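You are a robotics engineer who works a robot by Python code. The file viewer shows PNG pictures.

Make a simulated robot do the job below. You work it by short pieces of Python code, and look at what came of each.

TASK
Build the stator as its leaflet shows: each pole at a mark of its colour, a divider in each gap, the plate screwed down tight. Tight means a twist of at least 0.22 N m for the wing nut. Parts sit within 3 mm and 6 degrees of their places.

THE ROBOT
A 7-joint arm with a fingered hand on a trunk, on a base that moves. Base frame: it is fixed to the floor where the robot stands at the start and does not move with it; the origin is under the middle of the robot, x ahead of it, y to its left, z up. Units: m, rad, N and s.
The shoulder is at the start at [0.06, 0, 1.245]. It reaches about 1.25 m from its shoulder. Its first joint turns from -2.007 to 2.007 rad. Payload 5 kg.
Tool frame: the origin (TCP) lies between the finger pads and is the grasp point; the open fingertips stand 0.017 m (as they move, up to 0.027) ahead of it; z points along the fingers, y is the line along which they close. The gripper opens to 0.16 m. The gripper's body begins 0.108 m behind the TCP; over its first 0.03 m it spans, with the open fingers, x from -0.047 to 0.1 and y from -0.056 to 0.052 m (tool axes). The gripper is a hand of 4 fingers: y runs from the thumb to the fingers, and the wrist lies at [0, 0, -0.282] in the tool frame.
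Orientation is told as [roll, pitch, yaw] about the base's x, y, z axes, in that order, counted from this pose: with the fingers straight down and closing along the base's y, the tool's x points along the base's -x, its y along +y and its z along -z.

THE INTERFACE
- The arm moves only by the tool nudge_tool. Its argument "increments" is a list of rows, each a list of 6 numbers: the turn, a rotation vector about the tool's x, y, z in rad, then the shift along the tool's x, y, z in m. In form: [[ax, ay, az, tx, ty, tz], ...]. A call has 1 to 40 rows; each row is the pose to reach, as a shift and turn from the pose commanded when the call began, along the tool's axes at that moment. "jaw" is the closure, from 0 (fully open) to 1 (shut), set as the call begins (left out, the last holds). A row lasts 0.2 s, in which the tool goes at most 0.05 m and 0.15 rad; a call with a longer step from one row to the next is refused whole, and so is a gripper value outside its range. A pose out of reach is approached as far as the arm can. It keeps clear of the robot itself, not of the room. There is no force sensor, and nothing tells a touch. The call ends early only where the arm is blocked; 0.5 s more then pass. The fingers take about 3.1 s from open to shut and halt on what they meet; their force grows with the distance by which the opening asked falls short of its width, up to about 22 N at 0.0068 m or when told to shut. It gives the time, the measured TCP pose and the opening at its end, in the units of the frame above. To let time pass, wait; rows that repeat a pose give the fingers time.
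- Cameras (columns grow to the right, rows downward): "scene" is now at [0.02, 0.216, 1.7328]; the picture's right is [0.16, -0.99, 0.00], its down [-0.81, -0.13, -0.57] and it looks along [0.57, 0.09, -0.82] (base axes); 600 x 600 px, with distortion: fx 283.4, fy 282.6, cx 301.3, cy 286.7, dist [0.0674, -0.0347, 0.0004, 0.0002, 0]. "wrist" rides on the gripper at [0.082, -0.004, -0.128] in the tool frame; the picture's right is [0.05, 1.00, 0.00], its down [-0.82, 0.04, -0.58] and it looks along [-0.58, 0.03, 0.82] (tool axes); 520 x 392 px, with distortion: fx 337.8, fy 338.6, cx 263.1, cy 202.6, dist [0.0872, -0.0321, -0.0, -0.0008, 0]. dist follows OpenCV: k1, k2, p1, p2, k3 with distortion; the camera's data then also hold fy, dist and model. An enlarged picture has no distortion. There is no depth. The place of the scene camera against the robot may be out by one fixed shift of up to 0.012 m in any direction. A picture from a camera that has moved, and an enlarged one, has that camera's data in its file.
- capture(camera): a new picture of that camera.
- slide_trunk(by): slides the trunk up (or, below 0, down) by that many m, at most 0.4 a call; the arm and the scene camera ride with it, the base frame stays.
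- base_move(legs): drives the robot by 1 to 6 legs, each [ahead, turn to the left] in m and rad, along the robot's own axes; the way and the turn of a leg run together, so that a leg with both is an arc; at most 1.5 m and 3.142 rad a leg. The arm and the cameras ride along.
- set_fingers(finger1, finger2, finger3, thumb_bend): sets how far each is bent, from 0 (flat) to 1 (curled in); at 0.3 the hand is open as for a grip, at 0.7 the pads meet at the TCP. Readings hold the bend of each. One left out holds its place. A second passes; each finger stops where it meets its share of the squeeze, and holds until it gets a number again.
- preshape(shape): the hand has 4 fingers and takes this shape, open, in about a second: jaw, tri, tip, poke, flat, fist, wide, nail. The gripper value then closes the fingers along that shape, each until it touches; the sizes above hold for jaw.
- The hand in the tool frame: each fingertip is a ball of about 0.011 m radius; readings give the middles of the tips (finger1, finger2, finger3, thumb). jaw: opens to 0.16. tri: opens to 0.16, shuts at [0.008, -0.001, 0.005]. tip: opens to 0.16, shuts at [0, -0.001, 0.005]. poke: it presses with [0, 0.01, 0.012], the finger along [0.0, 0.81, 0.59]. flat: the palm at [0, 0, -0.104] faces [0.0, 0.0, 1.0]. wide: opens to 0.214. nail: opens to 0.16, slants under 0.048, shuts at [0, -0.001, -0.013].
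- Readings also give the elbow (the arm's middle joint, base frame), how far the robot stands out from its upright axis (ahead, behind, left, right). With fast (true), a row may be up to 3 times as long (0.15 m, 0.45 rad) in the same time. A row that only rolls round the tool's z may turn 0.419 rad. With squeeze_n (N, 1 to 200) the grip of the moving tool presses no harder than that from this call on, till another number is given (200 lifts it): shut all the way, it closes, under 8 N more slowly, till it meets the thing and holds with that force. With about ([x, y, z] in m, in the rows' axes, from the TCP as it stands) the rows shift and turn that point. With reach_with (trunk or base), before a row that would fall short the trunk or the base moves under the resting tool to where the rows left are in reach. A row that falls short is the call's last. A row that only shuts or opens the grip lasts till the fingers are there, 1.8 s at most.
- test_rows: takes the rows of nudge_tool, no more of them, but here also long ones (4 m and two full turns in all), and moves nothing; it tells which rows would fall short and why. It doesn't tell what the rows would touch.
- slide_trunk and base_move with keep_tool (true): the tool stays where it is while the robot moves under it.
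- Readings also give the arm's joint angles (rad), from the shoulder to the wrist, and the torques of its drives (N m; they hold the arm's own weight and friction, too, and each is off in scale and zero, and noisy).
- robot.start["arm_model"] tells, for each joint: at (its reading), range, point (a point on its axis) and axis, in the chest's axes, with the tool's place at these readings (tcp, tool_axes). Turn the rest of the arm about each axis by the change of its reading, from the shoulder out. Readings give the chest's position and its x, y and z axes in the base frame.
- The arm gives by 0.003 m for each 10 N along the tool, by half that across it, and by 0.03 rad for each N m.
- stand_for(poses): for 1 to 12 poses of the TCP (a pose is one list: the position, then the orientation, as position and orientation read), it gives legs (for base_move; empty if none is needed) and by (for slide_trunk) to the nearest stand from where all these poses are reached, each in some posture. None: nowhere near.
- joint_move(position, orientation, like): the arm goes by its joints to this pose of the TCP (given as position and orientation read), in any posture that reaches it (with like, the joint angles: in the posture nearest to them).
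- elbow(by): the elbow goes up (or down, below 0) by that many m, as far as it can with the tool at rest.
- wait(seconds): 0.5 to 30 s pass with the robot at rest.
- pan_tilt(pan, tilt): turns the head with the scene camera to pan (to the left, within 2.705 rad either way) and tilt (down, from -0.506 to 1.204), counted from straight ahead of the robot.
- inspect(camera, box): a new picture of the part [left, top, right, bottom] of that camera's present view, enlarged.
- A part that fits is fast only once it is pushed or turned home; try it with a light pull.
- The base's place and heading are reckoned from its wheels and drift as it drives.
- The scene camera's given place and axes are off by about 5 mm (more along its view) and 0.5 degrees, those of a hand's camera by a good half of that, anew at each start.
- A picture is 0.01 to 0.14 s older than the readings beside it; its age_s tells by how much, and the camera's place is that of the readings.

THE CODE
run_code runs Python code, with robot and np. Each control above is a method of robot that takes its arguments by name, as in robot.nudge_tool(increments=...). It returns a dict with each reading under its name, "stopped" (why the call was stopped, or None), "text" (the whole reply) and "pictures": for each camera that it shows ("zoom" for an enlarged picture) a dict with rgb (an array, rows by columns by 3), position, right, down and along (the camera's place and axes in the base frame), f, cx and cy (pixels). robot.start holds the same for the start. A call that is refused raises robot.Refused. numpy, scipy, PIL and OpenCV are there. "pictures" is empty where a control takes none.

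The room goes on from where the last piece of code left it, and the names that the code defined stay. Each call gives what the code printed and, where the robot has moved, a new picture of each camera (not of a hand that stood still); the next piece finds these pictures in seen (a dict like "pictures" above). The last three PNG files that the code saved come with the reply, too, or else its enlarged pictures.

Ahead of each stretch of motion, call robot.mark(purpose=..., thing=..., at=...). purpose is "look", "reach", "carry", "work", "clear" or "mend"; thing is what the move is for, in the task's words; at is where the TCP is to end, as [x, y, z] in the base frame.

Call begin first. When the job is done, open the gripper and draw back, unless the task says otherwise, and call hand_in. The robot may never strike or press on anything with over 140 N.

Request:
begin()

```text
The code runs in /workdir/runs/start0.
time_s: 0.0
position: [0.6073, -0.2003, 1.1835]
orientation: [0.001, 0.001, 0.0]
opening: 0.1597
shape: jaw
bend: [0.3, 0.3, 0.3, 0.3]
fingertips: [[0.0302, 0.0907, 0.006], [0.0001, 0.0896, 0.0071], [-0.0302, 0.0902, 0.0069], [0.0, -0.092, 0.004]]
joint angles: [0.648, 0.314, 0.354, 1.92, -0.133, 0.929, -1.801]
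joint torques: [0.75, -27.08, 3.02, -14.42, 0.14, 0.0, 0.05]
elbow: [0.2235, -0.1041, 1.7043]
trunk travel left (down, up): [-0.6, 0.39]
robot x, y, heading: [-0.0028, -0.0018, -0.003]
stands out: [0.667, 0.31, 0.35, 0.35]
chest position: [-0.0006, -0.0006, 1.2442]
chest axes: [[1.0, 0.0, -0.0001], [0.0, 1.0, 0.0], [0.0001, 0.0, 1.0]]
head pan, tilt: [0.159, 0.96]
at 0 s; pictures: scene, wrist
```

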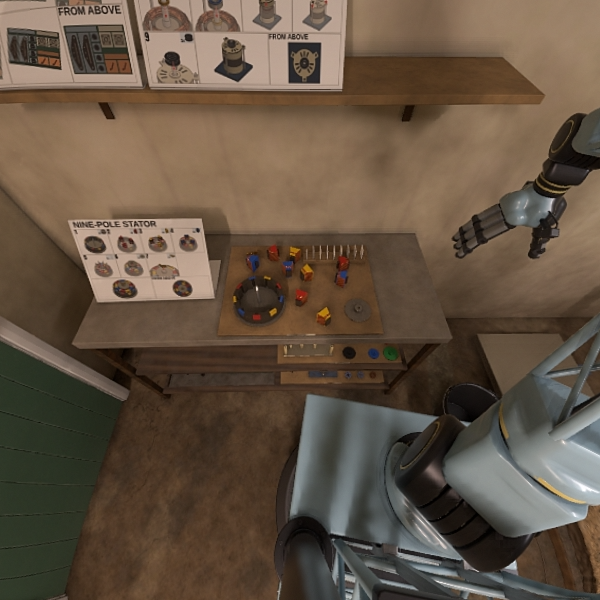

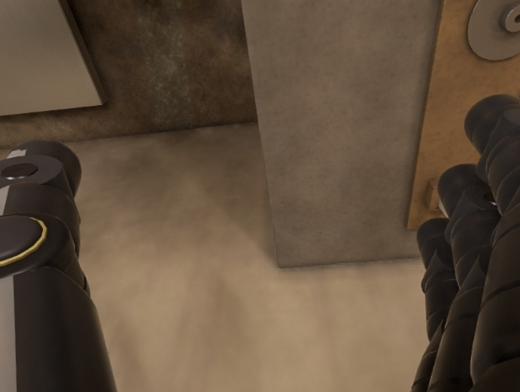

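```python
from PIL import Image
import json
print({k:v for k,v in robot.start.items() if k not in('pictures','text')})
def zoom(box,name,cam='scene'):
    r=robot.inspect(camera=cam,box=box)
    p=r['pictures']['zoom']
    Image.fromarray(p['rgb']).save(name)
    return p
z1=zoom([62,205,222,315],'leaf.png')
z2=zoom([215,225,390,345],'parts.png')
print(z1['rgb'].shape,{k:v for k,v in z1.items() if k!='rgb'})
```

```text
{'stopped': None, 'time_s': 0.0, 'position': [0.6073, -0.2003, 1.1835], 'orientation': [0.001, 0.001, 0.0], 'opening': 0.1597, 'shape': 'jaw', 'bend': [0.3, 0.3, 0.3, 0.3], 'fingertips': [[0.0302, 0.0907, 0.006], [0.0001, 0.0896, 0.0071], [-0.0302, 0.0902, 0.0069], [0.0, -0.092, 0.004]], 'joint angles': [0.648, 0.314, 0.354, 1.92, -0.133, 0.929, -1.801], 'joint torques': [0.75, -27.08, 3.02, -14.42, 0.14, 0.0, 0.05], 'elbow': [0.2235, -0.1041, 1.7043], 'trunk travel left (down, up)': [-0.6, 0.39], 'robot x, y, heading': [-0.0028, -0.0018, -0.003], 'stands out': [0.667, 0.31, 0.35, 0.35], 'chest position': [-0.0006, -0.0006, 1.2442], 'chest axes': [[1.0, 0.0, -0.0001], [0.0, 1.0, 0.0], [0.0001, 0.0, 1.0]], 'head pan, tilt': [0.159, 0.96], 'arm_model': {'at': [0.64787, 0.31468, 0.35395, 1.92004, -0.13334, 0.92939, -1.80083], 'range': [[-1.95477, 1.95477], [-0.31416, 2.70526], [-2.56563, 2.56563], [0.03491, 2.56563], [-2.86234, 2.86234], [-2.00713, 2.00713], [-3.00197, 3.00197]], 'point': [[0.0599, 0.0, -0.0999], [0.0599, 0.0, 0.0001], [0.0969, -0.028, 0.1425], [0.2229, -0.1045, 0.4622], [0.3616, -0.1428, 0.4083], [0.6061, -0.1999, 0.2209], [0.6061, -0.1998, 0.1509]], 'axis': [[0.0001, 0.0, -1.0], [0.6035, 0.7974, 0.0], [0.2467, -0.1868, 0.9509], [0.3032, 0.9469, 0.1073], [0.7804, -0.1821, -0.5982], [0.2278, 0.9737, 0.0008], [0.0004, 0.0008, -1.0]], 'slides':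 [False, False, False, False, False, False, False], 'tcp': [0.6062, -0.1997, -0.0608], 'tool_axes': [[-1.0, -0.0001, -0.0004], [-0.0001, 1.0, 0.0008], [0.0004, 0.0008, -1.0]]}}
(600, 600, 3) {'position': array([0.02  , 0.216 , 1.7328]), 'right': array([ 0.1587, -0.9873,  0.    ]), 'down': array([-0.8092, -0.13  , -0.5729]), 'along': array([ 0.5657,  0.0909, -0.8196]), 'f': 1105.2, 'cx': 906.5, 'cy': 403.2, 'age_s': 0.094}
at 0 s; pictures: leaf.png, parts.png
```

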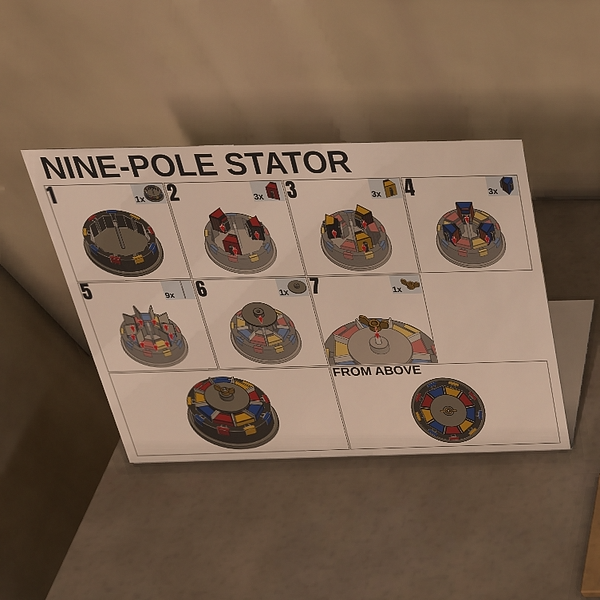

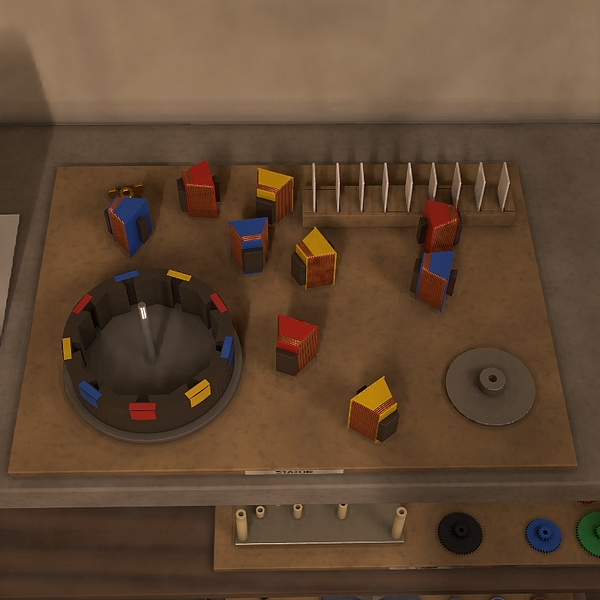

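```python
z1=zoom([72,228,142,283],'l1.png')
z2=zoom([135,228,205,283],'l2.png')
z3=zoom([100,262,205,305],'l3.png')
```

```text
at 0 s; pictures: l1.png, l2.png, l3.png
```

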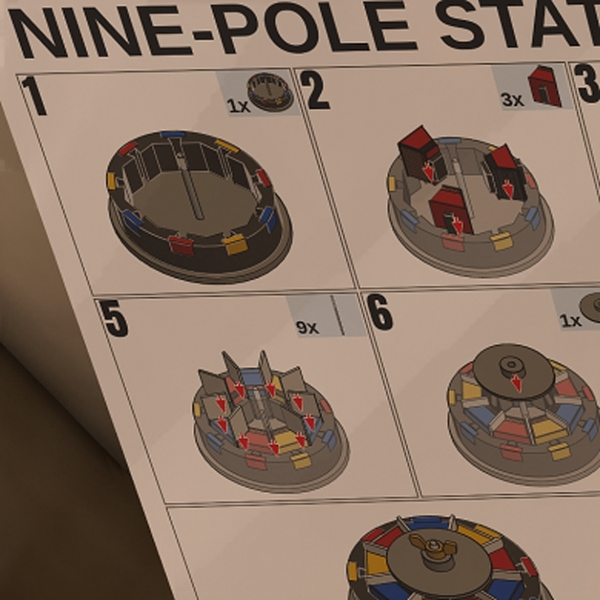

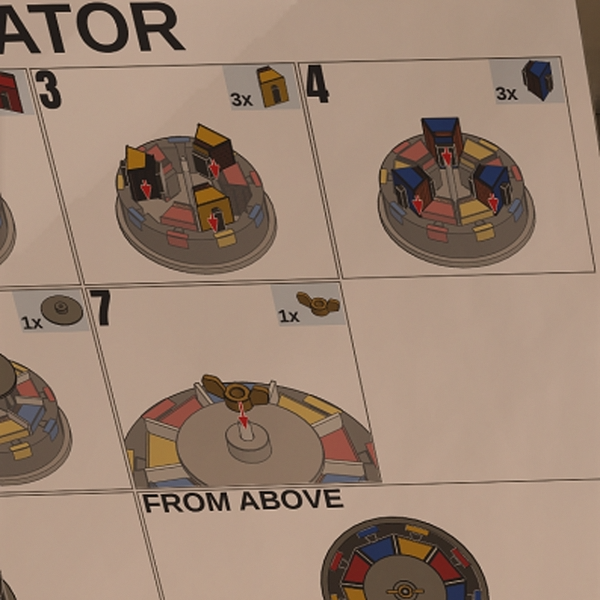

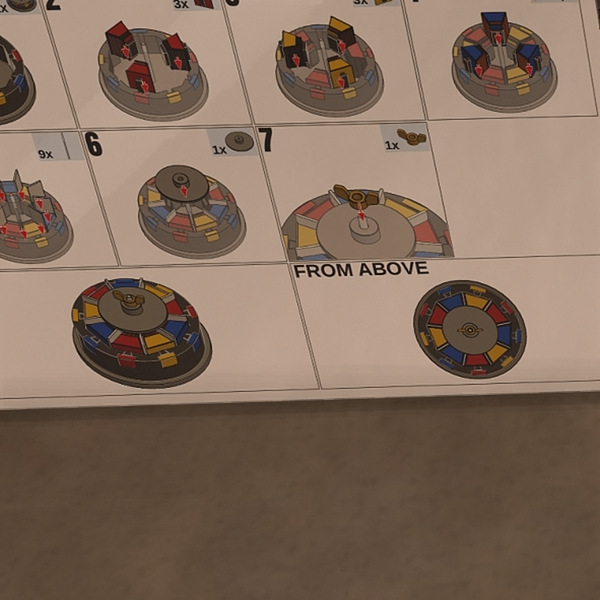

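```python
zA=zoom([228,270,290,332],'a.png')
zB=zoom([238,235,318,290],'b.png')
zC=zoom([298,235,378,290],'c.png')
for z in (zA,zB,zC): print({k:v for k,v in z.items() if k!='rgb'})
```

```text
{'position': array([0.02  , 0.216 , 1.7328]), 'right': array([ 0.1587, -0.9873,  0.    ]), 'down': array([-0.8092, -0.13  , -0.5729]), 'along': array([ 0.5657,  0.0909, -0.8196]), 'f': 2742.0, 'cx': 707.5, 'cy': 161.5, 'age_s': 0.094}
{'position': array([0.02  , 0.216 , 1.7328]), 'right': array([ 0.1587, -0.9873,  0.    ]), 'down': array([-0.8092, -0.13  , -0.5729]), 'along': array([ 0.5657,  0.0909, -0.8196]), 'f': 2129.5, 'cx': 474.3, 'cy': 482.1, 'age_s': 0.094}
{'position': array([0.02  , 0.216 , 1.7328]), 'right': array([ 0.1587, -0.9873,  0.    ]), 'down': array([-0.8092, -0.13  , -0.5729]), 'along': array([ 0.5657,  0.0909, -0.8196]), 'f': 2134.9, 'cx': 24.6, 'cy': 482.5, 'age_s': 0.094}
at 0 s; pictures: a.png, b.png, c.png
```

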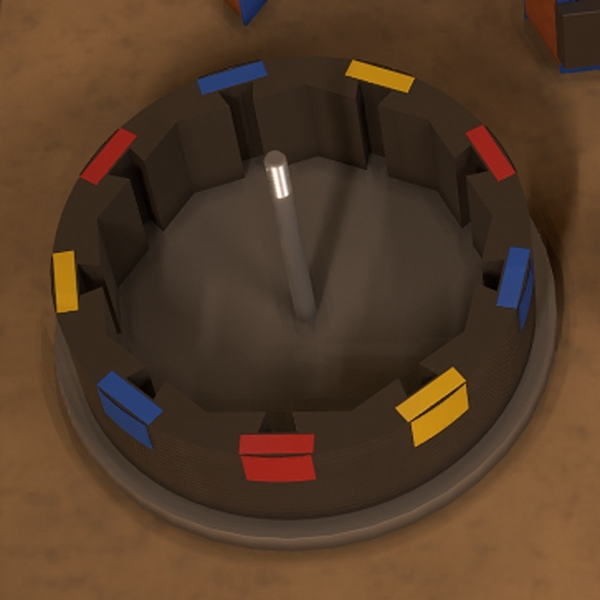

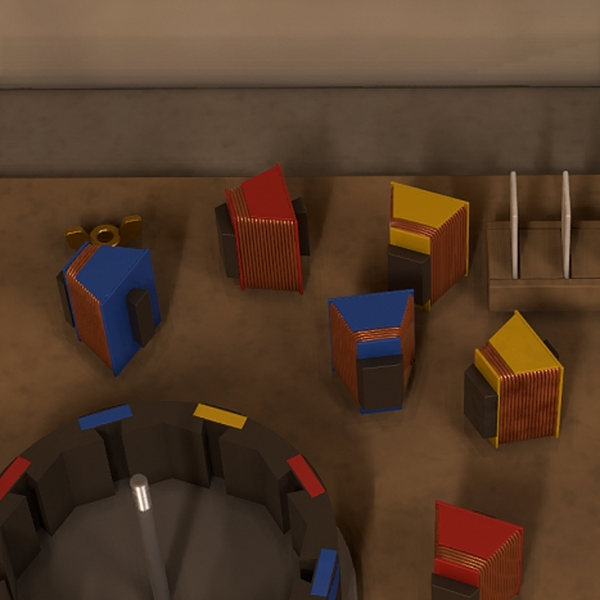

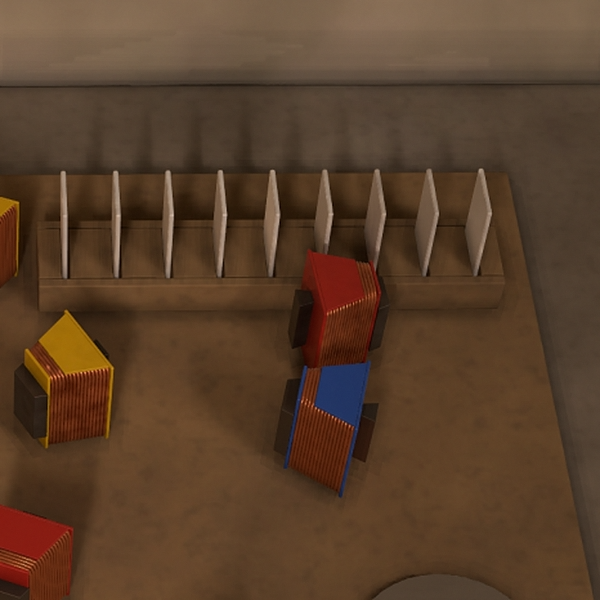

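```python
import cv2
from scipy.spatial.transform import Rotation as Rot
def ray(p,u,v):
    if p.get('dist') is not None and np.any(p['dist']):
        K=np.array([[p['f'],0,p['cx']],[0,p.get('fy',p['f']),p['cy']],[0,0,1.]])
        x,y=cv2.undistortPoints(np.array([[[u,v]]],float),K,np.array(p['dist'],float))[0,0]
    else:
        x,y=(u-p['cx'])/p['f'],(v-p['cy'])/p.get('fy',p['f'])
    d=x*np.array(p['right'])+y*np.array(p['down'])+np.array(p['along'])
    return np.array(p['position'],float),d/np.linalg.norm(d)
def onz(p,u,v,z):
    o,d=ray(p,u,v); return o+d*(z-o[2])/d[2]
def tri(obs):
    A=np.zeros((3,3));b=np.zeros(3);R=[]
    for p,u,v in obs:
        o,d=ray(p,u,v);M=np.eye(3)-np.outer(d,d);A+=M;b+=M@o;R.append((o,M))
    X=np.linalg.solve(A,b)
    return X,[round(float(np.linalg.norm(M@(X-o))),4) for o,M in R]
def proj(p,X):
    X=np.atleast_2d(X)-np.array(p['position'])
    c=np.stack([X@np.array(p['right']),X@np.array(p['down']),X@np.array(p['along'])],1)
    x=c[:,0]/c[:,2];y=c[:,1]/c[:,2]
    if p.get('dist') is not None and np.any(p['dist']):
        k1,k2,p1,p2,k3=p['dist'];r2=x*x+y*y;s=1+k1*r2+k2*r2**2+k3*r2**3
        x,y=x*s+2*p1*x*y+p2*(r2+2*x*x),y*s+p1*(r2+2*y*y)+2*p2*x*y
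    return np.stack([x*p['f']+p['cx'],y*p.get('fy',p['f'])+p['cy']],1)
S0=robot.start['pictures']['scene'];W0=robot.start['pictures']['wrist']
print({k:v for k,v in W0.items() if k!='rgb'})
print({k:v for k,v in S0.items() if k!='rgb'})
zw=zoom([390,0,520,130],'w.png','wrist')
zD=zoom([290,270,390,345],'d.png')
zw2=zoom([250,160,450,300],'w2.png','wrist')
```

```text
{'position': array([ 0.5247, -0.203 ,  1.3107]), 'right': array([-0.0505,  0.9988,  0.0011]), 'down': array([0.8155, 0.0406, 0.5773]), 'along': array([ 0.5765,  0.03  , -0.8165]), 'f': 337.8, 'cx': 263.1, 'cy': 202.6, 'fy': 338.6, 'dist': array([ 0.0872, -0.0321, -0.    , -0.0008,  0.    ]), 'model': 'radial', 'age_s': 0.109}
{'position': array([0.02  , 0.216 , 1.7328]), 'right': array([ 0.1587, -0.9873,  0.    ]), 'down': array([-0.8092, -0.13  , -0.5729]), 'along': array([ 0.5657,  0.0909, -0.8196]), 'f': 283.4, 'cx': 301.3, 'cy': 286.7, 'fy': 282.6, 'dist': array([ 0.0674, -0.0347,  0.0004,  0.0002,  0.    ]), 'model': 'radial', 'age_s': 0.094}
at 0 s; pictures: w.png, d.png, w2.png
```

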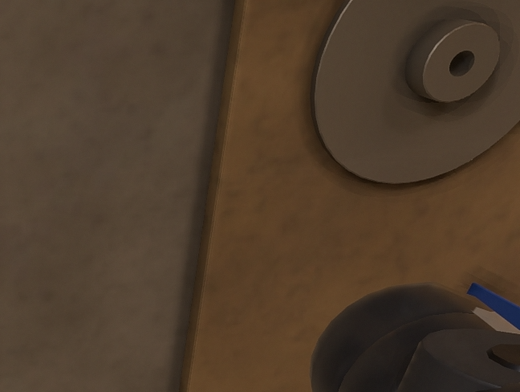

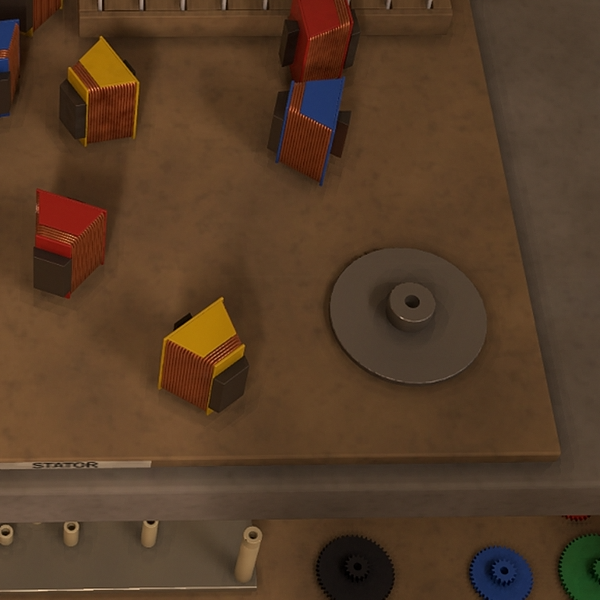

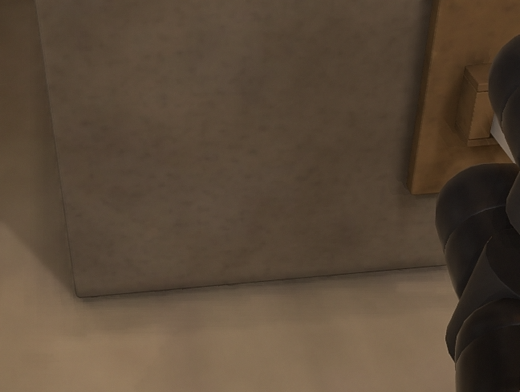

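```python
print('hub',tri([(zw,461.5,63),(zD,412,301)]))
print('board corner',tri([(zw2,413,193),(zC,510,173)]))
print('table corner',tri([(zw2,78,296),(S0,416,233)]))
```

```text
hub (array([0.57146691, 0.09676568, 0.85132633]), [0.0016, 0.0016])
board corner (array([0.90247172, 0.07616168, 0.83367785]), [0.0034, 0.0034])
table corner (array([ 1.02841357, -0.1436125 ,  0.81884939]), [0.0038, 0.0038])
at 0 s; pictures: none, as the robot has not moved
```

```python
np.set_printoptions(precision=4,suppress=True)
zb=0.831
print('rod base',onz(zA,305,315,zb+0.006))
marks=[(232,77),(380,76),(490,153),(513,277),(431,394),(277,444),(129,395),(65,281),(108,156)]
for h in (0.87,0.88,0.89):
    P=np.array([onz(zA,u,v,h) for u,v in marks]);c=P.mean(0)
    print(h,c,np.linalg.norm(P-c,axis=1),np.degrees(np.arctan2(*(P-c)[:,[1,0]].T)))
print('plate',onz(zD,331,315,zb+.003),onz(zD,487,315,zb+.003))
print('nut',onz(zB,105,236,zb+0.008),onz(zB,68,233,zb+0.016),onz(zB,140,218,zb+0.016))
print('div',onz(zC,66,277,zb+0.015),onz(zC,476,276,zb+0.015))
print('red',[onz(zD,u,v,zb+0.05) for u,v in [(37,190),(107,210),(75,237),(37,226)]], onz(zD,69,297,zb))
```

```text
rod base [0.5429 0.4564 0.837 ]
0.87 [0.5525 0.4597 0.87  ] [0.0848 0.0843 0.0841 0.0847 0.0851 0.0847 0.0838 0.0847 0.085 ] [  30.1605   -9.982   -50.3546  -90.2719 -129.772  -169.5485  149.4708
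  109.753    70.0848]
0.88 [0.5463 0.4569 0.88  ] [0.0838 0.0833 0.0831 0.0837 0.0841 0.0838 0.0828 0.0837 0.0841] [  30.1605   -9.982   -50.3546  -90.2719 -129.772  -169.5485  149.4708
  109.753    70.0848]
0.89 [0.5402 0.4541 0.89  ] [0.0828 0.0823 0.0821 0.0828 0.0831 0.0828 0.0819 0.0827 0.0831] [  30.1605   -9.982   -50.3546  -90.2719 -129.772  -169.5485  149.4708
  109.753    70.0848]
plate [0.5629 0.1417 0.834 ] [0.5779 0.0483 0.834 ]
nut [0.7694 0.5448 0.839 ] [0.7616 0.5626 0.847 ] [0.7787 0.5261 0.847 ]
div [0.7702 0.3138 0.846 ] [0.8062 0.0938 0.846 ]
red [array([0.5935, 0.3271, 0.881 ]), array([0.5859, 0.2833, 0.881 ]), array([0.5638, 0.2992, 0.881 ]), array([0.5679, 0.3227, 0.881 ])] [0.552  0.3009 0.831 ]
at 0 s; pictures: none, as the robot has not moved
```

```python
zE=zoom([242,243,282,283],'e.png')
zF=zoom([326,250,360,290],'f.png')
zG=zoom([290,285,338,330],'g.png')
```

```text
at 0 s; pictures: e.png, f.png, g.png
```

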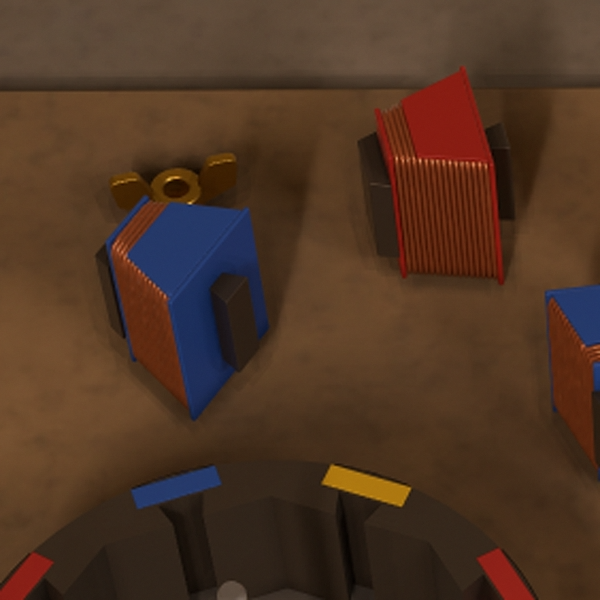

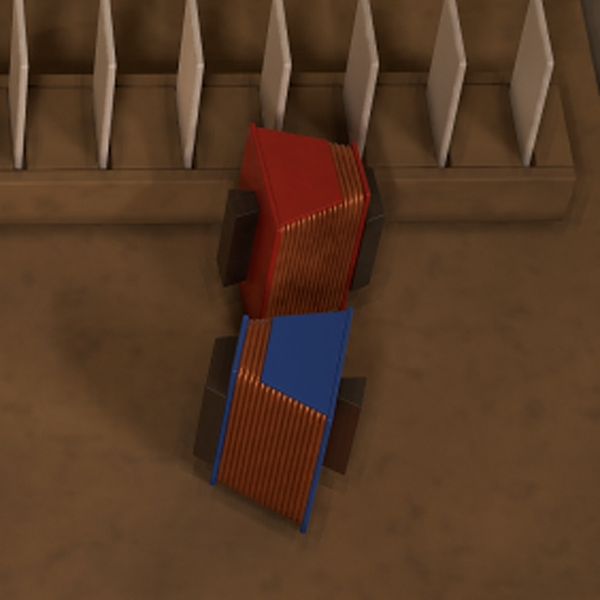

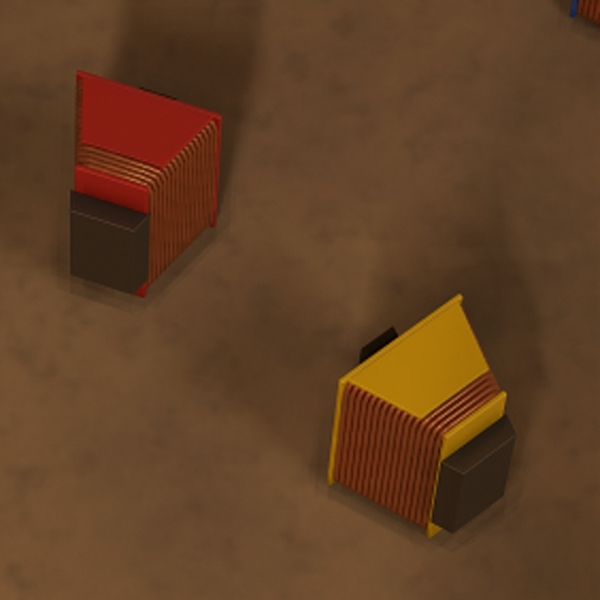

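```python
from scipy.optimize import least_squares
def pole_pt(pose,loc,z0=zb):
    x,y,a=pose;c,s=np.cos(a),np.sin(a);loc=np.atleast_2d(loc)
    return np.stack([x+c*loc[:,0]-s*loc[:,1],y+s*loc[:,0]+c*loc[:,1],z0+loc[:,2]],1)
# u outward, v left
def feats(m):
    Wo,Wi,D,H,st,sw,sz0,sz1,tl,tw,tz0,tz1=m
    return dict(OL=[0,Wo/2,H],OR=[0,-Wo/2,H],OLb=[0,Wo/2,0],ORb=[0,-Wo/2,0],IL=[-D,Wi/2,H],IR=[-D,-Wi/2,H],ILb=[-D,Wi/2,0],IRb=[-D,-Wi/2,0],
      SL=[-D-st,sw/2,sz1],SR=[-D-st,-sw/2,sz1],SLb=[-D-st,sw/2,sz0],SRb=[-D-st,-sw/2,sz0],TL=[tl,tw/2,tz1],TR=[tl,-tw/2,tz1],TLb=[tl,tw/2,tz0],TRb=[tl,-tw/2,tz0])
obs={'Y1':(zG,dict(OR=(461,295),OL=(339,379),OLb=(328,483),IR=(506,394),IL=(444,437),ILb=(430,539),SR=(515,434),SL=(455,474),SLb=(451,534),SRb=(503,498),TR=(393,327),TL=(361,348))),
 'R1':(zG,dict(OL=(77,70),OR=(221,116),ORb=(215,226),IL=(75,168),IR=(149,191),IRb=(144,297),SL=(71,209),SR=(133,231),SLb=(69,274),SRb=(133,294))),
 'B1':(zE,dict(OL=(248,209),OR=(171,301),ORb=(194,419),OLb=(270,326),IL=(147,197),IR=(108,243),IRb=(131,360),TL=(248,281),TR=(227,305),TRb=(240,373),TLb=(261,346))),
 'R2':(zE,dict(OL=(465,67),OR=(493,162),ORb=(504,283),IL=(375,110),IR=(388,157),IRb=(401,277),SL=(358,140),SR=(369,183),SRb=(378,256),TL=(503,123),TR=(510,148),TRb=(516,219))),
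 'B2':(zF,dict(OL=(353,309),OR=(330,420),ORb=(305,532),IL=(244,316),IR=(233,372),IRb=(210,483),SL=(216,338),SR=(206,388),SRb=(192,456),TL=(367,377),TR=(361,406),TRb=(344,475))),
 'R3':(zF,dict(OR=(252,124),OL=(276,226),IR=(357,144),IL=(371,197),TR=(230,189),TL=(235,219),TLb=(223,287),SL=(384,215),SLb=(367,286)))}
names=list(obs)
x0=[0.045,0.024,0.028,0.05,0.006,0.02,0.01,0.04,0.008,0.012,0.01,0.04]
for n in names:
    p,o=obs[n];a=onz(p,*o['OL'],zb+.05);b=onz(p,*o['OR'],zb+.05);v=a-b
    x0+=[(a[0]+b[0])/2,(a[1]+b[1])/2,np.arctan2(v[1],v[0])-np.pi/2]
def res(x):
    F=feats(x[:12]);r=[]
    for i,n in enumerate(names):
        p,o=obs[n]
        for k,uv in o.items(): r+=list(proj(p,pole_pt(x[12+3*i:15+3*i],F[k]))[0]-uv)
    return np.array(r)
s=least_squares(res,x0,loss='soft_l1',x_scale=0.001)
print('Wo,Wi,D,H,st,sw,sz0,sz1,tl,tw,tz0,tz1',s.x[:12]*1000,np.abs(s.fun).max(),s.fun.std())
for i,n in enumerate(names): print(n,s.x[12+3*i:14+3*i],np.degrees(s.x[14+3*i]))
# wall / shelf
nw=np.array([0.987,0.158,0])
for dw in (1.0,1.02):
    o,d=ray(S0,505,58);t=(dw-o@nw)/(d@nw);X=o+d*t;print('shelf back',X,'front',onz(S0,544,95,X[2]),onz(S0,544,95,X[2])@nw)
print(onz(S0,480,319,0)@nw, onz(S0,416,233,0.82)@nw, onz(S0,452,341,0.82), onz(S0,73,344,0.82))
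```

```text
Wo,Wi,D,H,st,sw,sz0,sz1,tl,tw,tz0,tz1 [43.6566 21.7045 31.4496 58.7117  6.7956 19.4538 11.4336 47.1232  8.6464
 11.7946 11.9347 46.4576] 5.43423916898746 1.3001229816817563
Y1 [0.515  0.2235] 46.77467542921578
R1 [0.5839 0.3045] -11.878389368416663
B1 [0.701  0.5087] -109.45787054514614
R2 [0.7725 0.4384] -66.27219610138188
B2 [0.6811 0.1523] -94.71168970439034
R3 [0.7505 0.1811] -255.65670890231007
shelf back [ 1.0402 -0.1689  1.4449] front [ 0.8197 -0.2021  1.4449] 0.7771482924925918
shelf back [ 1.0618 -0.177   1.4388] front [ 0.8366 -0.2109  1.4388] 0.7924374972228533
0.998238579280199 0.9857814189620919 [ 0.508  -0.2262  0.82  ] [0.2963 1.0368 0.82  ]
at 0 s; pictures: none, as the robot has not moved
```

```python
robot.mark(purpose='reach',thing='red pole',at=[0.755,0.166,0.895])
r=robot.preshape(shape='tip')
print(r['text'])
zH=zoom([440,150,600,290],'h.png')
```

```text
time_s: 0.9
position: [0.6073, -0.2003, 1.1835]
orientation: [0.003, 0.001, 0.0]
opening: 0.1597
shape: tip
bend: [0.01, 0.3, 0.01, 0.25]
fingertips: [[0.0296, 0.124, -0.0148], [0.0001, 0.0896, 0.0071], [-0.03, 0.1246, -0.0138], [0.0004, -0.0937, 0.0039]]
joint angles: [0.648, 0.314, 0.354, 1.92, -0.133, 0.93, -1.801]
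joint torques: [-0.13, -26.04, 2.32, -12.78, -0.02, 0.2, 0.0]
elbow: [0.2235, -0.1041, 1.7043]
trunk travel left (down, up): [-0.6, 0.39]
robot x, y, heading: [-0.0028, -0.0018, -0.003]
stands out: [0.667, 0.31, 0.35, 0.35]
chest position: [-0.0006, -0.0006, 1.2442]
chest axes: [[1.0, 0.0, -0.0001], [0.0, 1.0, 0.0], [0.0001, 0.0, 1.0]]
head pan, tilt: [0.159, 0.96]
at 1 s; pictures: scene, wrist, h.png
```

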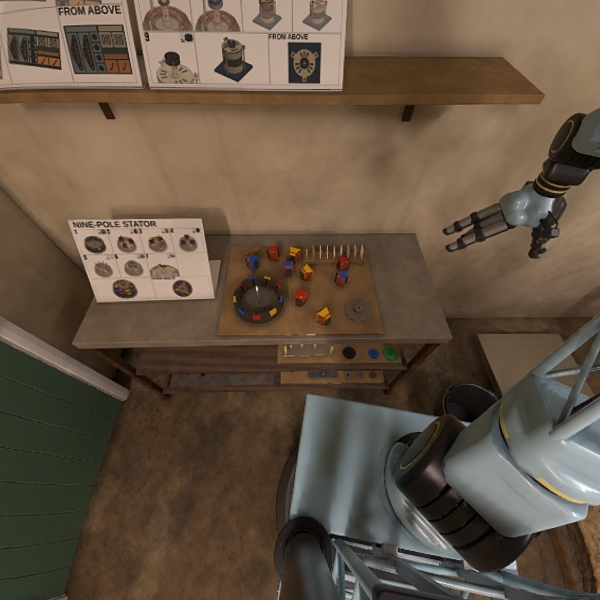

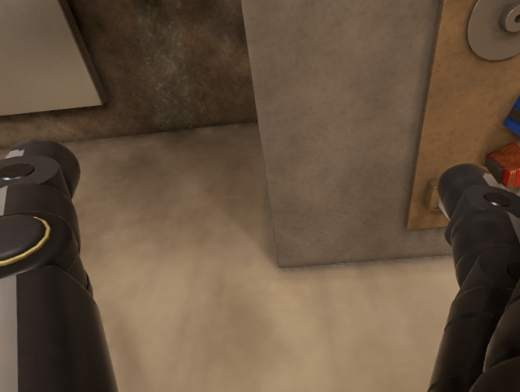

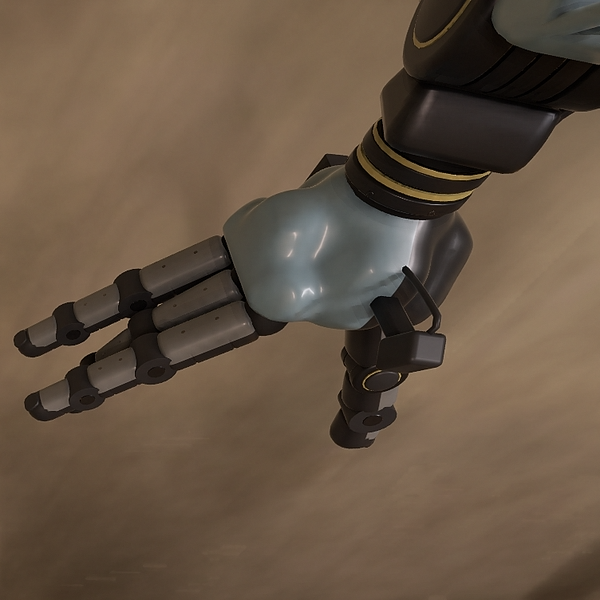

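```python
PM=s.x[:12].copy()
POSE={n:s.x[12+3*i:15+3*i].copy() for i,n in enumerate(names)}
more={'Y2':(zB,dict(OL=(391,181),OR=(470,203),ORb=(468,272),IL=(391,226),IR=(431,238),IRb=(429,308),SL=(388,256),SR=(420,268))),
'B3':(zB,dict(OL=(328,299),OR=(414,290),ORb=(412,362),IL=(358,343),IR=(402,339),ILb=(360,413),IRb=(402,409),SL=(364,370),SR=(400,366))),
'Y3':(zB,dict(OL=(517,310),OR=(564,367),ORb=(560,436),IL=(475,351),IR=(499,377),IRb=(496,448),SL=(464,374),SR=(482,399),SRb=(482,436)))}
F=feats(PM)
for n,(p,o) in more.items():
    a=onz(p,*o['OL'],zb+PM[3]);b=onz(p,*o['OR'],zb+PM[3]);v=a-b
    q=least_squares(lambda x:np.concatenate([proj(p,pole_pt(x,F[k]))[0]-uv for k,uv in o.items()]),[(a[0]+b[0])/2,(a[1]+b[1])/2,np.arctan2(v[1],v[0])-np.pi/2],loss='soft_l1',x_scale=.001)
    POSE[n]=q.x;print(n,q.x[:2],np.degrees(q.x[2]),q.fun.std())
zI=zoom([300,238,336,268],'i.png')
zJ=zoom([334,238,370,268],'j.png')
zK=zoom([108,275,142,303],'k.png')
```

```text
Y2 [0.7852 0.3631] -10.415818810354018 2.3003219979581
B3 [0.7096 0.3807] 17.68804736856775 1.4963674735964034
Y3 [0.6947 0.2912] -49.080307189668915 1.6533381164998249
at 1 s; pictures: i.png, j.png, k.png
```

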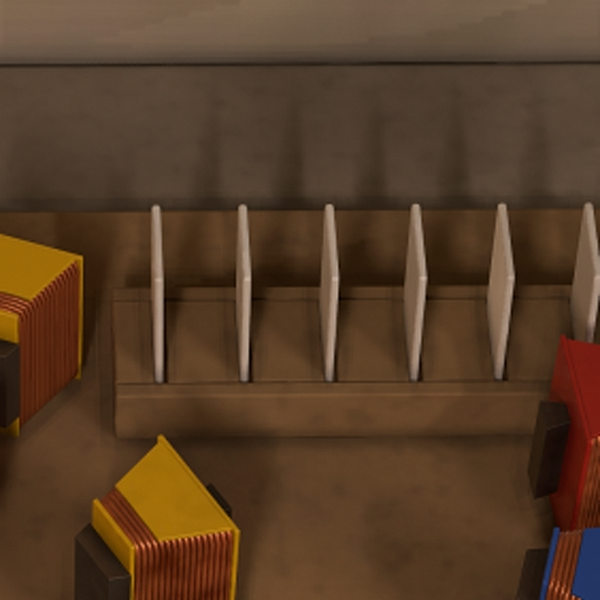

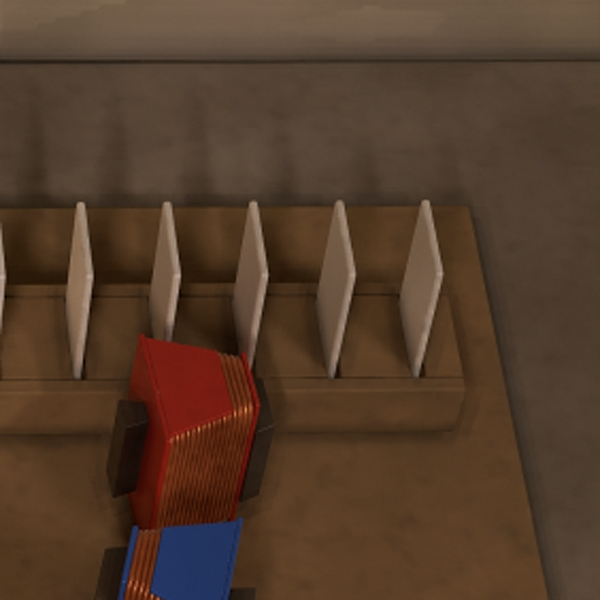

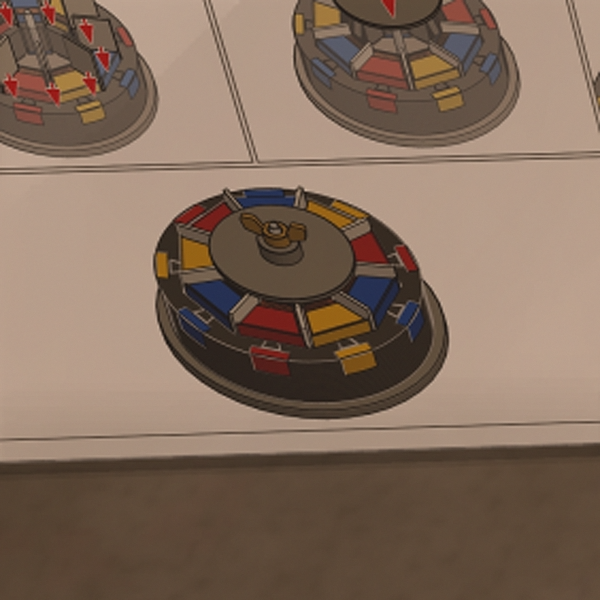

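```python
def vert_h(p,uv_b,zbot,uv_t):
    B=onz(p,*uv_b,zbot);o,d=ray(p,*uv_t);t=((B-o)[:2]@d[:2])/(d[:2]@d[:2]);return B,o+d*t
B,T=vert_h(zJ,(459,430),zb,(465,381));print('rack',B,T)
zr=T[2]
B,T=vert_h(zJ,(418,377),zr,(440,273));print('div9',B,T,onz(zJ,425,202,T[2]))
B,T=vert_h(zI,(161,381),zr,(160,279));print('div1',B,T,onz(zI,156,207,T[2]))
# housing: base rim on the board, rod
pts=[(57,350),(75,415),(120,478),(200,530),(300,550),(400,530),(480,470),(535,390),(556,320)]
P=np.array([onz(zA,u,v,zb) for u,v in pts])
q=least_squares(lambda x:np.linalg.norm(P[:,:2]-x[:2],axis=1)-x[2],[.54,.45,.09]);print('base',q.x,q.fun)
for uv in [(305,315),(275,158)]:
    o,d=ray(zA,*uv);t=((np.array([0.5445,0.456])-o[:2])@d[:2])/(d[:2]@d[:2]);print(o+d*t)
hz=0.883
for uv in [(179,122),(304,87),(430,119),(266,411),(289,411),(259,434),(296,434)]:
    X=onz(zA,*uv,hz);print(X,np.linalg.norm(X[:2]-[0.5445,0.456]))
import matplotlib;matplotlib.use('Agg');import matplotlib.pyplot as plt
def outline(pose,m=None):
    Wo,Wi,D,H,st,sw,sz0,sz1,tl,tw,tz0,tz1=PM
    L=[[tl,tw/2],[0,.004],[0,Wo/2],[-D,Wi/2],[-D-st,sw/2]];L=L+[[a,-b] for a,b in L[::-1]]+[L[0]]
    return pole_pt(pose,[[a,b,0] for a,b in L])
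def topview():
    fig,ax=plt.subplots(figsize=(10,8))
    for n,p in POSE.items():
        o=outline(p);ax.plot(-o[:,1],o[:,0],{'R':'r','Y':'y','B':'b'}[n[0]]);ax.text(-o[:,1].mean(),o[:,0].mean(),n)
        for loc in [[.016,0],[-.0475,0],[.124-.0157,.03],[.124-.0157,-.03]]:
            c=pole_pt(p,loc+[0])[0];ax.add_patch(plt.Circle((-c[1],c[0]),.011,fill=False,color={'R':'r','Y':'y','B':'b'}[n[0]],ls=':'));ax.text(-c[1],c[0],n,fontsize=6)
    ax.add_patch(plt.Circle((-.456,.5445),.087,fill=False));ax.add_patch(plt.Circle((-.095,.571),.047,fill=False));ax.plot(-.545,.769,'o')
    for i in range(9):
        a=np.array([.771,.3135])+i*(np.array([.807,.094])-[.771,.3135])/8;b=a+.033*nw[:2];ax.plot([-a[1],-b[1]],[a[0],b[0]],'k')
    ax.set_aspect('equal');ax.grid();fig.savefig('top.png',dpi=90);plt.close(fig)
topview()
```

```text
rack [0.799  0.0773 0.831 ] [0.7994 0.0797 0.8549]
div9 [0.7987 0.0949 0.8549] [0.799  0.0966 0.9044] [0.8288 0.1024 0.9044]
div1 [0.7625 0.3127 0.8549] [0.7624 0.3138 0.904 ] [0.7925 0.3196 0.904 ]
base [0.5417 0.4554 0.0943] [ 0.0018 -0.0008 -0.0019 -0.0008  0.0015  0.0023 -0.0011 -0.0017  0.0008]
[0.5441 0.4569 0.8349]
[0.5449 0.4551 0.9393]
[0.5927 0.5125 0.883 ] 0.07424196578269879
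[0.6165 0.4694 0.883 ] 0.07318459234766476
[0.6093 0.4181 0.883 ] 0.07503848080325144
[0.4748 0.4481 0.883 ] 0.07017092484859488
[0.4761 0.44   0.883 ] 0.07027235262426246
[0.4653 0.4482 0.883 ] 0.07957254705494797
[0.4674 0.4352 0.883 ] 0.07985292407514136
Traceback (most recent call last):
  File "code11", line 17, in <module>
    import matplotlib;matplotlib.use('Agg');import matplotlib.pyplot as plt
    ^^^^^^^^^^^^^^^^^
ModuleNotFoundError: No module named 'matplotlib'
at 1 s; pictures: none, as the robot has not moved
```

```python
def outline(pose):
    Wo,Wi,D,H,st,sw,sz0,sz1,tl,tw,tz0,tz1=PM
    L=[[tl,tw/2],[0,.004],[0,Wo/2],[-D,Wi/2],[-D-st,sw/2]];L=L+[[a,-b] for a,b in L[::-1]]+[L[0]]
    return pole_pt(pose,[[a,b,0] for a,b in L])
def topview():
    im=np.full((900,1200,3),255,np.uint8)
    def px(X): return (int((0.62-X[1])*1900),int((0.91-X[0])*1900))
    col={'R':(220,0,0),'Y':(200,160,0),'B':(0,0,220)}
    for n,p in POSE.items():
        o=outline(p);cv2.fillPoly(im,[np.array([px(X) for X in o])],col[n[0]]);cv2.putText(im,n,px(o.mean(0)+[-.004,.008,0]),0,.6,(255,255,255),2)
        for loc in [[.018,0],[-.0495,0],[.124-.0157,.03],[.124-.0157,-.03]]:
            c=pole_pt(p,loc+[0])[0];cv2.circle(im,px(c),21,col[n[0]],1);cv2.putText(im,n,px(c+[-.002,.005,0]),0,.45,col[n[0]],1)
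    cv2.circle(im,px((.5445,.456)),int(.087*1900),(0,0,0),1);cv2.circle(im,px((.5445,.456)),8,(0,0,0),-1);cv2.circle(im,px((.571,.095)),int(.047*1900),(0,0,0),1);cv2.circle(im,px((.769,.545)),15,(0,0,0),1)
    for i in range(9):
        a=np.array([.7625,.3135])+i*(np.array([.799,.096])-[.7625,.3135])/8;b=a+.031*nw[:2];cv2.line(im,px(a),px(b),(0,0,0),4)
    Image.fromarray(im).save('top.png')
topview()
R0=np.diag([-1.,1,-1])
def RO(o): return Rot.from_euler('xyz',o).as_matrix()@R0
def Ryaw(y): return RO([0,0,y])
cur=r
def rel(p,R,p0,Rc):
    return list(Rot.from_matrix(Rc.T@R).as_rotvec())+list(Rc.T@(np.array(p)-p0))
p0=np.array(cur['position']);Rc=RO(cur['orientation'])
def test(pts):
    rows=[rel(p,Ryaw(np.radians(y)),p0,Rc) for p,y in pts]
    t=robot.test_rows(increments=rows);return t['text']
print(test([((.755,.166,.95),14),((.755,.166,.895),14),((.755,.166,.98),14),((.49,.447,.98),100),((.49,.447,.90),100)]))
print(test([((.6,.3,1.0),-90),((.51,.41,.98),-170),((.51,.41,.98),-220),((.51,.41,.90),-220)]))
print(test([((.6,.3,1.0),70),((.51,.41,.98),140),((.51,.41,.90),140)]))
```

```text
every row is in reach
fingertips at the last pose, as now bent (base frame): [[0.372, 0.396, 0.913], [0.401, 0.431, 0.892], [0.362, 0.455, 0.913], [0.581, 0.463, 0.895]]
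every row is in reach
fingertips at the last pose, as now bent (base frame): [[0.453, 0.296, 0.913], [0.451, 0.341, 0.892], [0.407, 0.334, 0.913], [0.569, 0.481, 0.895]]
every row is in reach
fingertips at the last pose, as now bent (base frame): [[0.453, 0.296, 0.913], [0.451, 0.341, 0.892], [0.407, 0.334, 0.913], [0.569, 0.481, 0.895]]
at 1 s; pictures: scene, wrist, top.png
```

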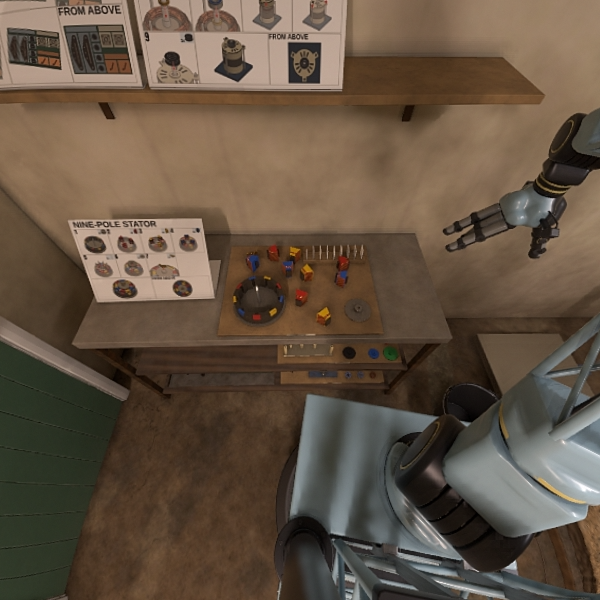

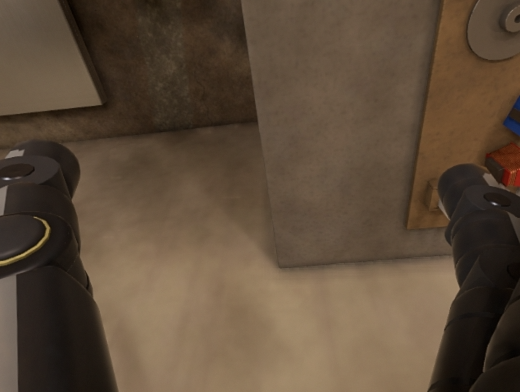

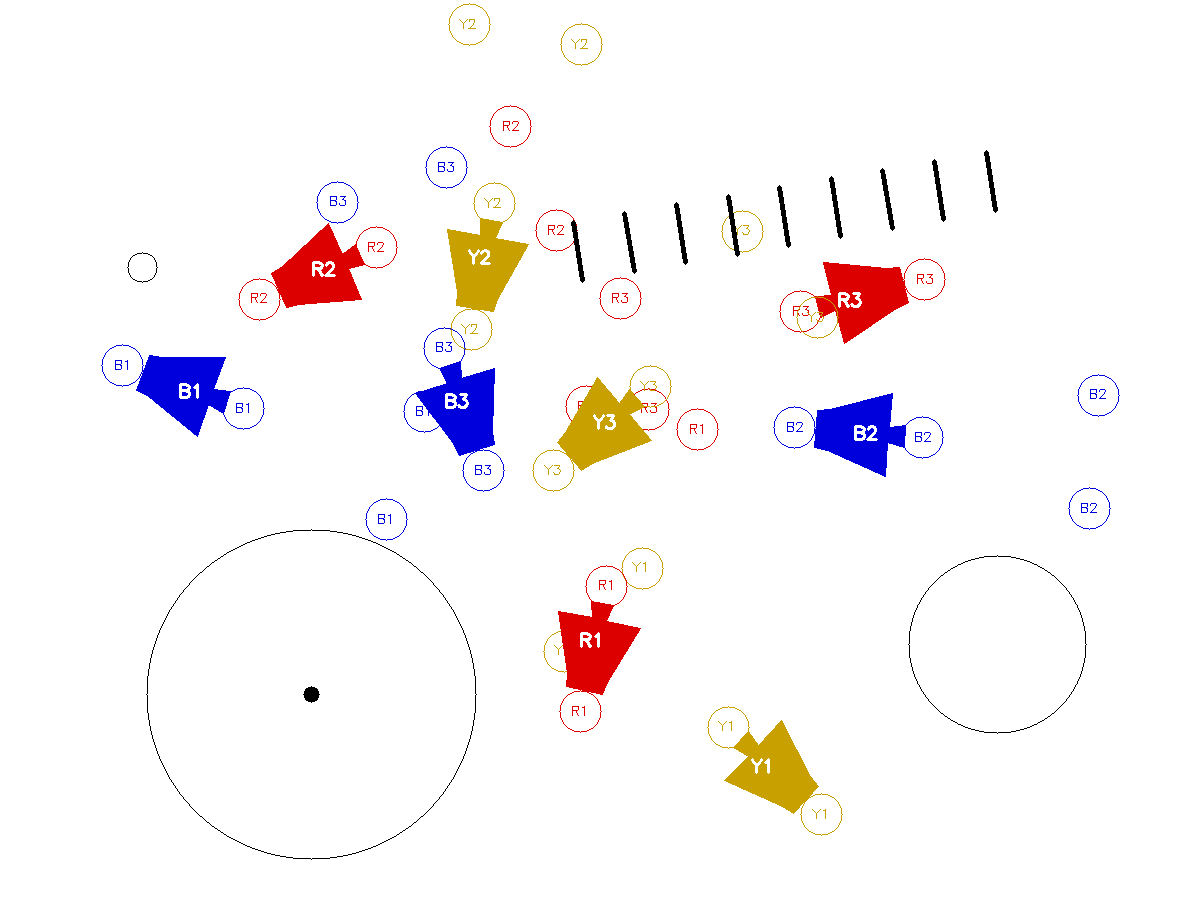

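```python
LOG=[]
CMD={'p':np.array([0.6073,-0.2003,1.1835]),'R':RO([0.001,0.001,0])}
from scipy.spatial.transform import Slerp
def show(r):
    p=np.array(r['position']);R=RO(r['orientation'])
    print('t',r['time_s'],'stop',r['stopped'],'pos',r['position'],'ori',np.round(np.degrees(r['orientation']),2),'open',r['opening'],
      '\n meas-cmd mm',np.round((p-CMD['p'])*1000,1),'rot deg',np.round(np.degrees(Rot.from_matrix(R@CMD['R'].T).as_rotvec()),2),
      '\n tips',r['fingertips'][1],r['fingertips'][3],'q',r['joint angles'],'tau',r['joint torques'],'elbow',r['elbow'],'chest z',r['chest position'][2])
def send(poses,quiet=False,**kw):
    global cur
    rows=[[float(v) for v in rel(p,R,CMD['p'],CMD['R'])] for p,R in poses]
    # keep the rotation vectors continuous
    prev=np.zeros(3)
    for row in rows:
        v=np.array(row[:3]);n=np.linalg.norm(v)
        if n>1e-6:
            alt=v*(n-2*np.pi)/n
            if np.linalg.norm(alt-prev)<np.linalg.norm(v-prev): v=alt
        row[:3]=[float(a) for a in v];prev=v
    r=robot.nudge_tool(increments=rows,**kw)
    CMD['p']=np.array(poses[-1][0],float);CMD['R']=poses[-1][1].copy();cur=r
    LOG.append((CMD['p'].copy(),CMD['R'].copy(),{k:v for k,v in r.items() if k!='pictures'}))
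    if not quiet or r['stopped']: show(r)
    return r
def line(p,R,vmax=0.04,wmax=0.13,nmin=2):
    p=np.array(p,float);d=np.linalg.norm(p-CMD['p']);rv=Rot.from_matrix(R@CMD['R'].T).as_rotvec();a=np.linalg.norm(rv)
    n=max(nmin,int(np.ceil(max(d/vmax,a/wmax)*1.3)))
    out=[]
    for i in range(1,n+1):
        t=i/n;s_=0.5*t+0.5*(1-np.cos(np.pi*t))/2
        out.append((CMD['p']+(p-CMD['p'])*s_,Rot.from_rotvec(rv*s_).as_matrix()@CMD['R']))
    return out
robot.mark(purpose='reach',thing='red pole',at=[0.755,0.166,0.895])
r=send(line([0.70,0.12,1.04],Ryaw(np.radians(10))),jaw=0.7)
print(r['pictures'].keys())
```

```text
t 4.0 stop None pos [0.698, 0.1187, 1.0408] ori [-0.17 -0.11 10.14] open 0.049 
 meas-cmd mm [-2.  -1.3  0.8] rot deg [-0.15 -0.14  0.14] 
 tips [0.0001, 0.0336, 0.0059] [0.0007, -0.0377, 0.0046] q [0.105, 0.613, 0.382, 1.833, -0.323, 0.754, -1.297] tau [0.29, -34.64, 4.95, -11.91, 0.06, 0.13, 0.11] elbow [0.3785, -0.0155, 1.6302] chest z 1.2442
dict_keys([])
at 4 s; pictures: scene, wrist
```

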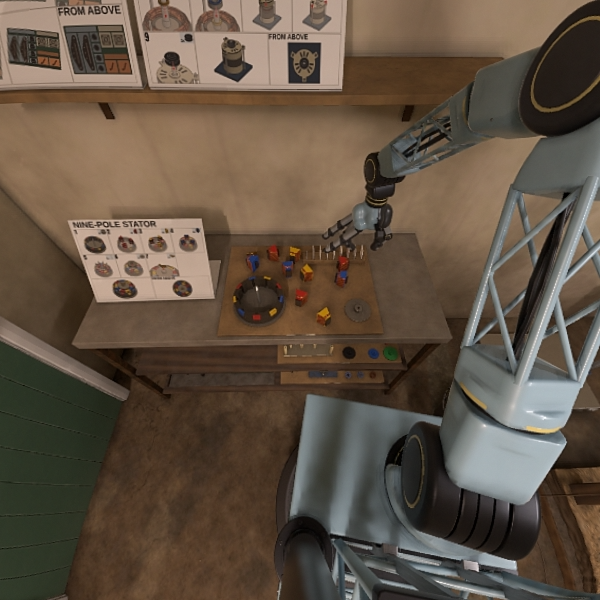

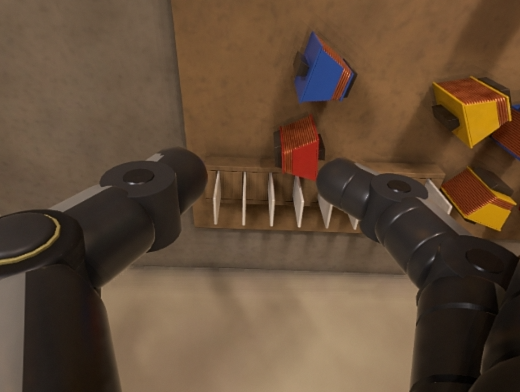

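```python
W1=seen['wrist'];cur1=cur
print({k:v for k,v in W1.items() if k!='rgb'})
def to_tool(p,rd):
    P=np.array(rd['position']);R=RO(rd['orientation'])
    q=dict(p);q['position']=R.T@(np.array(p['position'])-P)
    for k in('right','down','along'):q[k]=R.T@np.array(p[k])
    return q
Wt=to_tool(W1,cur1);print({k:v for k,v in Wt.items() if k!='rgb'})
def onx(p,u,v,x):
    o,d=ray(p,u,v);return o+d*(x-o[0])/d[0]
print('tips proj',proj(Wt,cur1['fingertips']))
for n,uv,x in [('thumb j1',(138,177),.012),('thumb j2',(20,236),.014),('f j1',(398,186),.011),('f j2',(487,260),.012)]:
    print(n,onx(Wt,*uv,x)*1000)
for uv in [(207,180),(195,152),(172,147),(150,157),(100,186),(50,208),(190,207),(150,250),(100,288),(120,391)]: print('thumb outline',uv,onx(Wt,*uv,0)*1000)
for uv in [(317,180),(338,157),(370,172),(420,200),(465,236),(335,205),(375,240),(415,285)]: print('finger outline',uv,onx(Wt,*uv,0)*1000)
w1a=zoom([250,20,400,200],'w1a.png','wrist')
w1b=zoom([60,110,280,275],'w1b.png','wrist')
w1c=zoom([400,60,520,240],'w1c.png','wrist')
```

```text
{'position': array([0.6204, 0.1018, 1.1689]), 'right': array([-0.2246,  0.9744, -0.0041]), 'down': array([0.7942, 0.1856, 0.5787]), 'along': array([ 0.5647,  0.1267, -0.8155]), 'f': 337.8, 'cx': 263.1, 'cy': 202.6, 'fy': 338.6, 'dist': array([ 0.0872, -0.0321, -0.    , -0.0008,  0.    ]), 'model': 'radial', 'age_s': 0.09}
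{'position': array([ 0.0791, -0.0034, -0.1282]), 'right': array([0.0495, 0.9987, 0.001 ]), 'down': array([-0.8156,  0.0411, -0.5772]), 'along': array([-0.5766,  0.0277,  0.8166]), 'f': 337.8, 'cx': 263.1, 'cy': 202.6, 'fy': 338.6, 'dist': array([ 0.0872, -0.0321, -0.    , -0.0008,  0.    ]), 'model': 'radial', 'age_s': 0.09}
tips proj [[610.668  141.1604]
 [335.0596 177.6243]
 [533.8897 265.4085]
 [178.3897 171.0489]]
thumb j1 [ 12.     -46.1882 -20.2072]
thumb j2 [ 14.     -65.9142 -56.3011]
f j1 [ 11.      51.897  -17.0529]
f j2 [ 12.      63.5546 -56.8372]
thumb outline (207, 180) [  0.     -24.2849  -0.775 ]
thumb outline (195, 152) [  0.     -33.7127  25.1354]
thumb outline (172, 147) [  0.     -45.9231  29.3152]
thumb outline (150, 157) [  0.     -53.7226  17.6314]
thumb outline (100, 186) [  0.     -66.4632  -9.2054]
thumb outline (50, 208) [  0.     -77.8626 -25.2034]
thumb outline (190, 207) [  0.     -28.0884 -21.2043]
thumb outline (150, 250) [  0.     -36.6585 -45.7261]
thumb outline (100, 288) [  0.     -46.1507 -61.7089]
thumb outline (120, 391) [  0.     -30.7761 -89.6419]
finger outline (317, 180) [ 0.     24.9442  3.2751]
finger outline (338, 157) [ 0.     38.6885 26.7385]
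finger outline (370, 172) [ 0.     51.3718 12.5829]
finger outline (420, 200) [ 0.     66.5625 -9.6197]
finger outline (465, 236) [  0.      74.218  -32.0193]
finger outline (335, 205) [  0.      29.8315 -15.8142]
finger outline (375, 240) [  0.      40.4962 -36.4509]
finger outline (415, 285) [  0.      47.1397 -56.5555]
at 4 s; pictures: w1a.png, w1b.png, w1c.png
```

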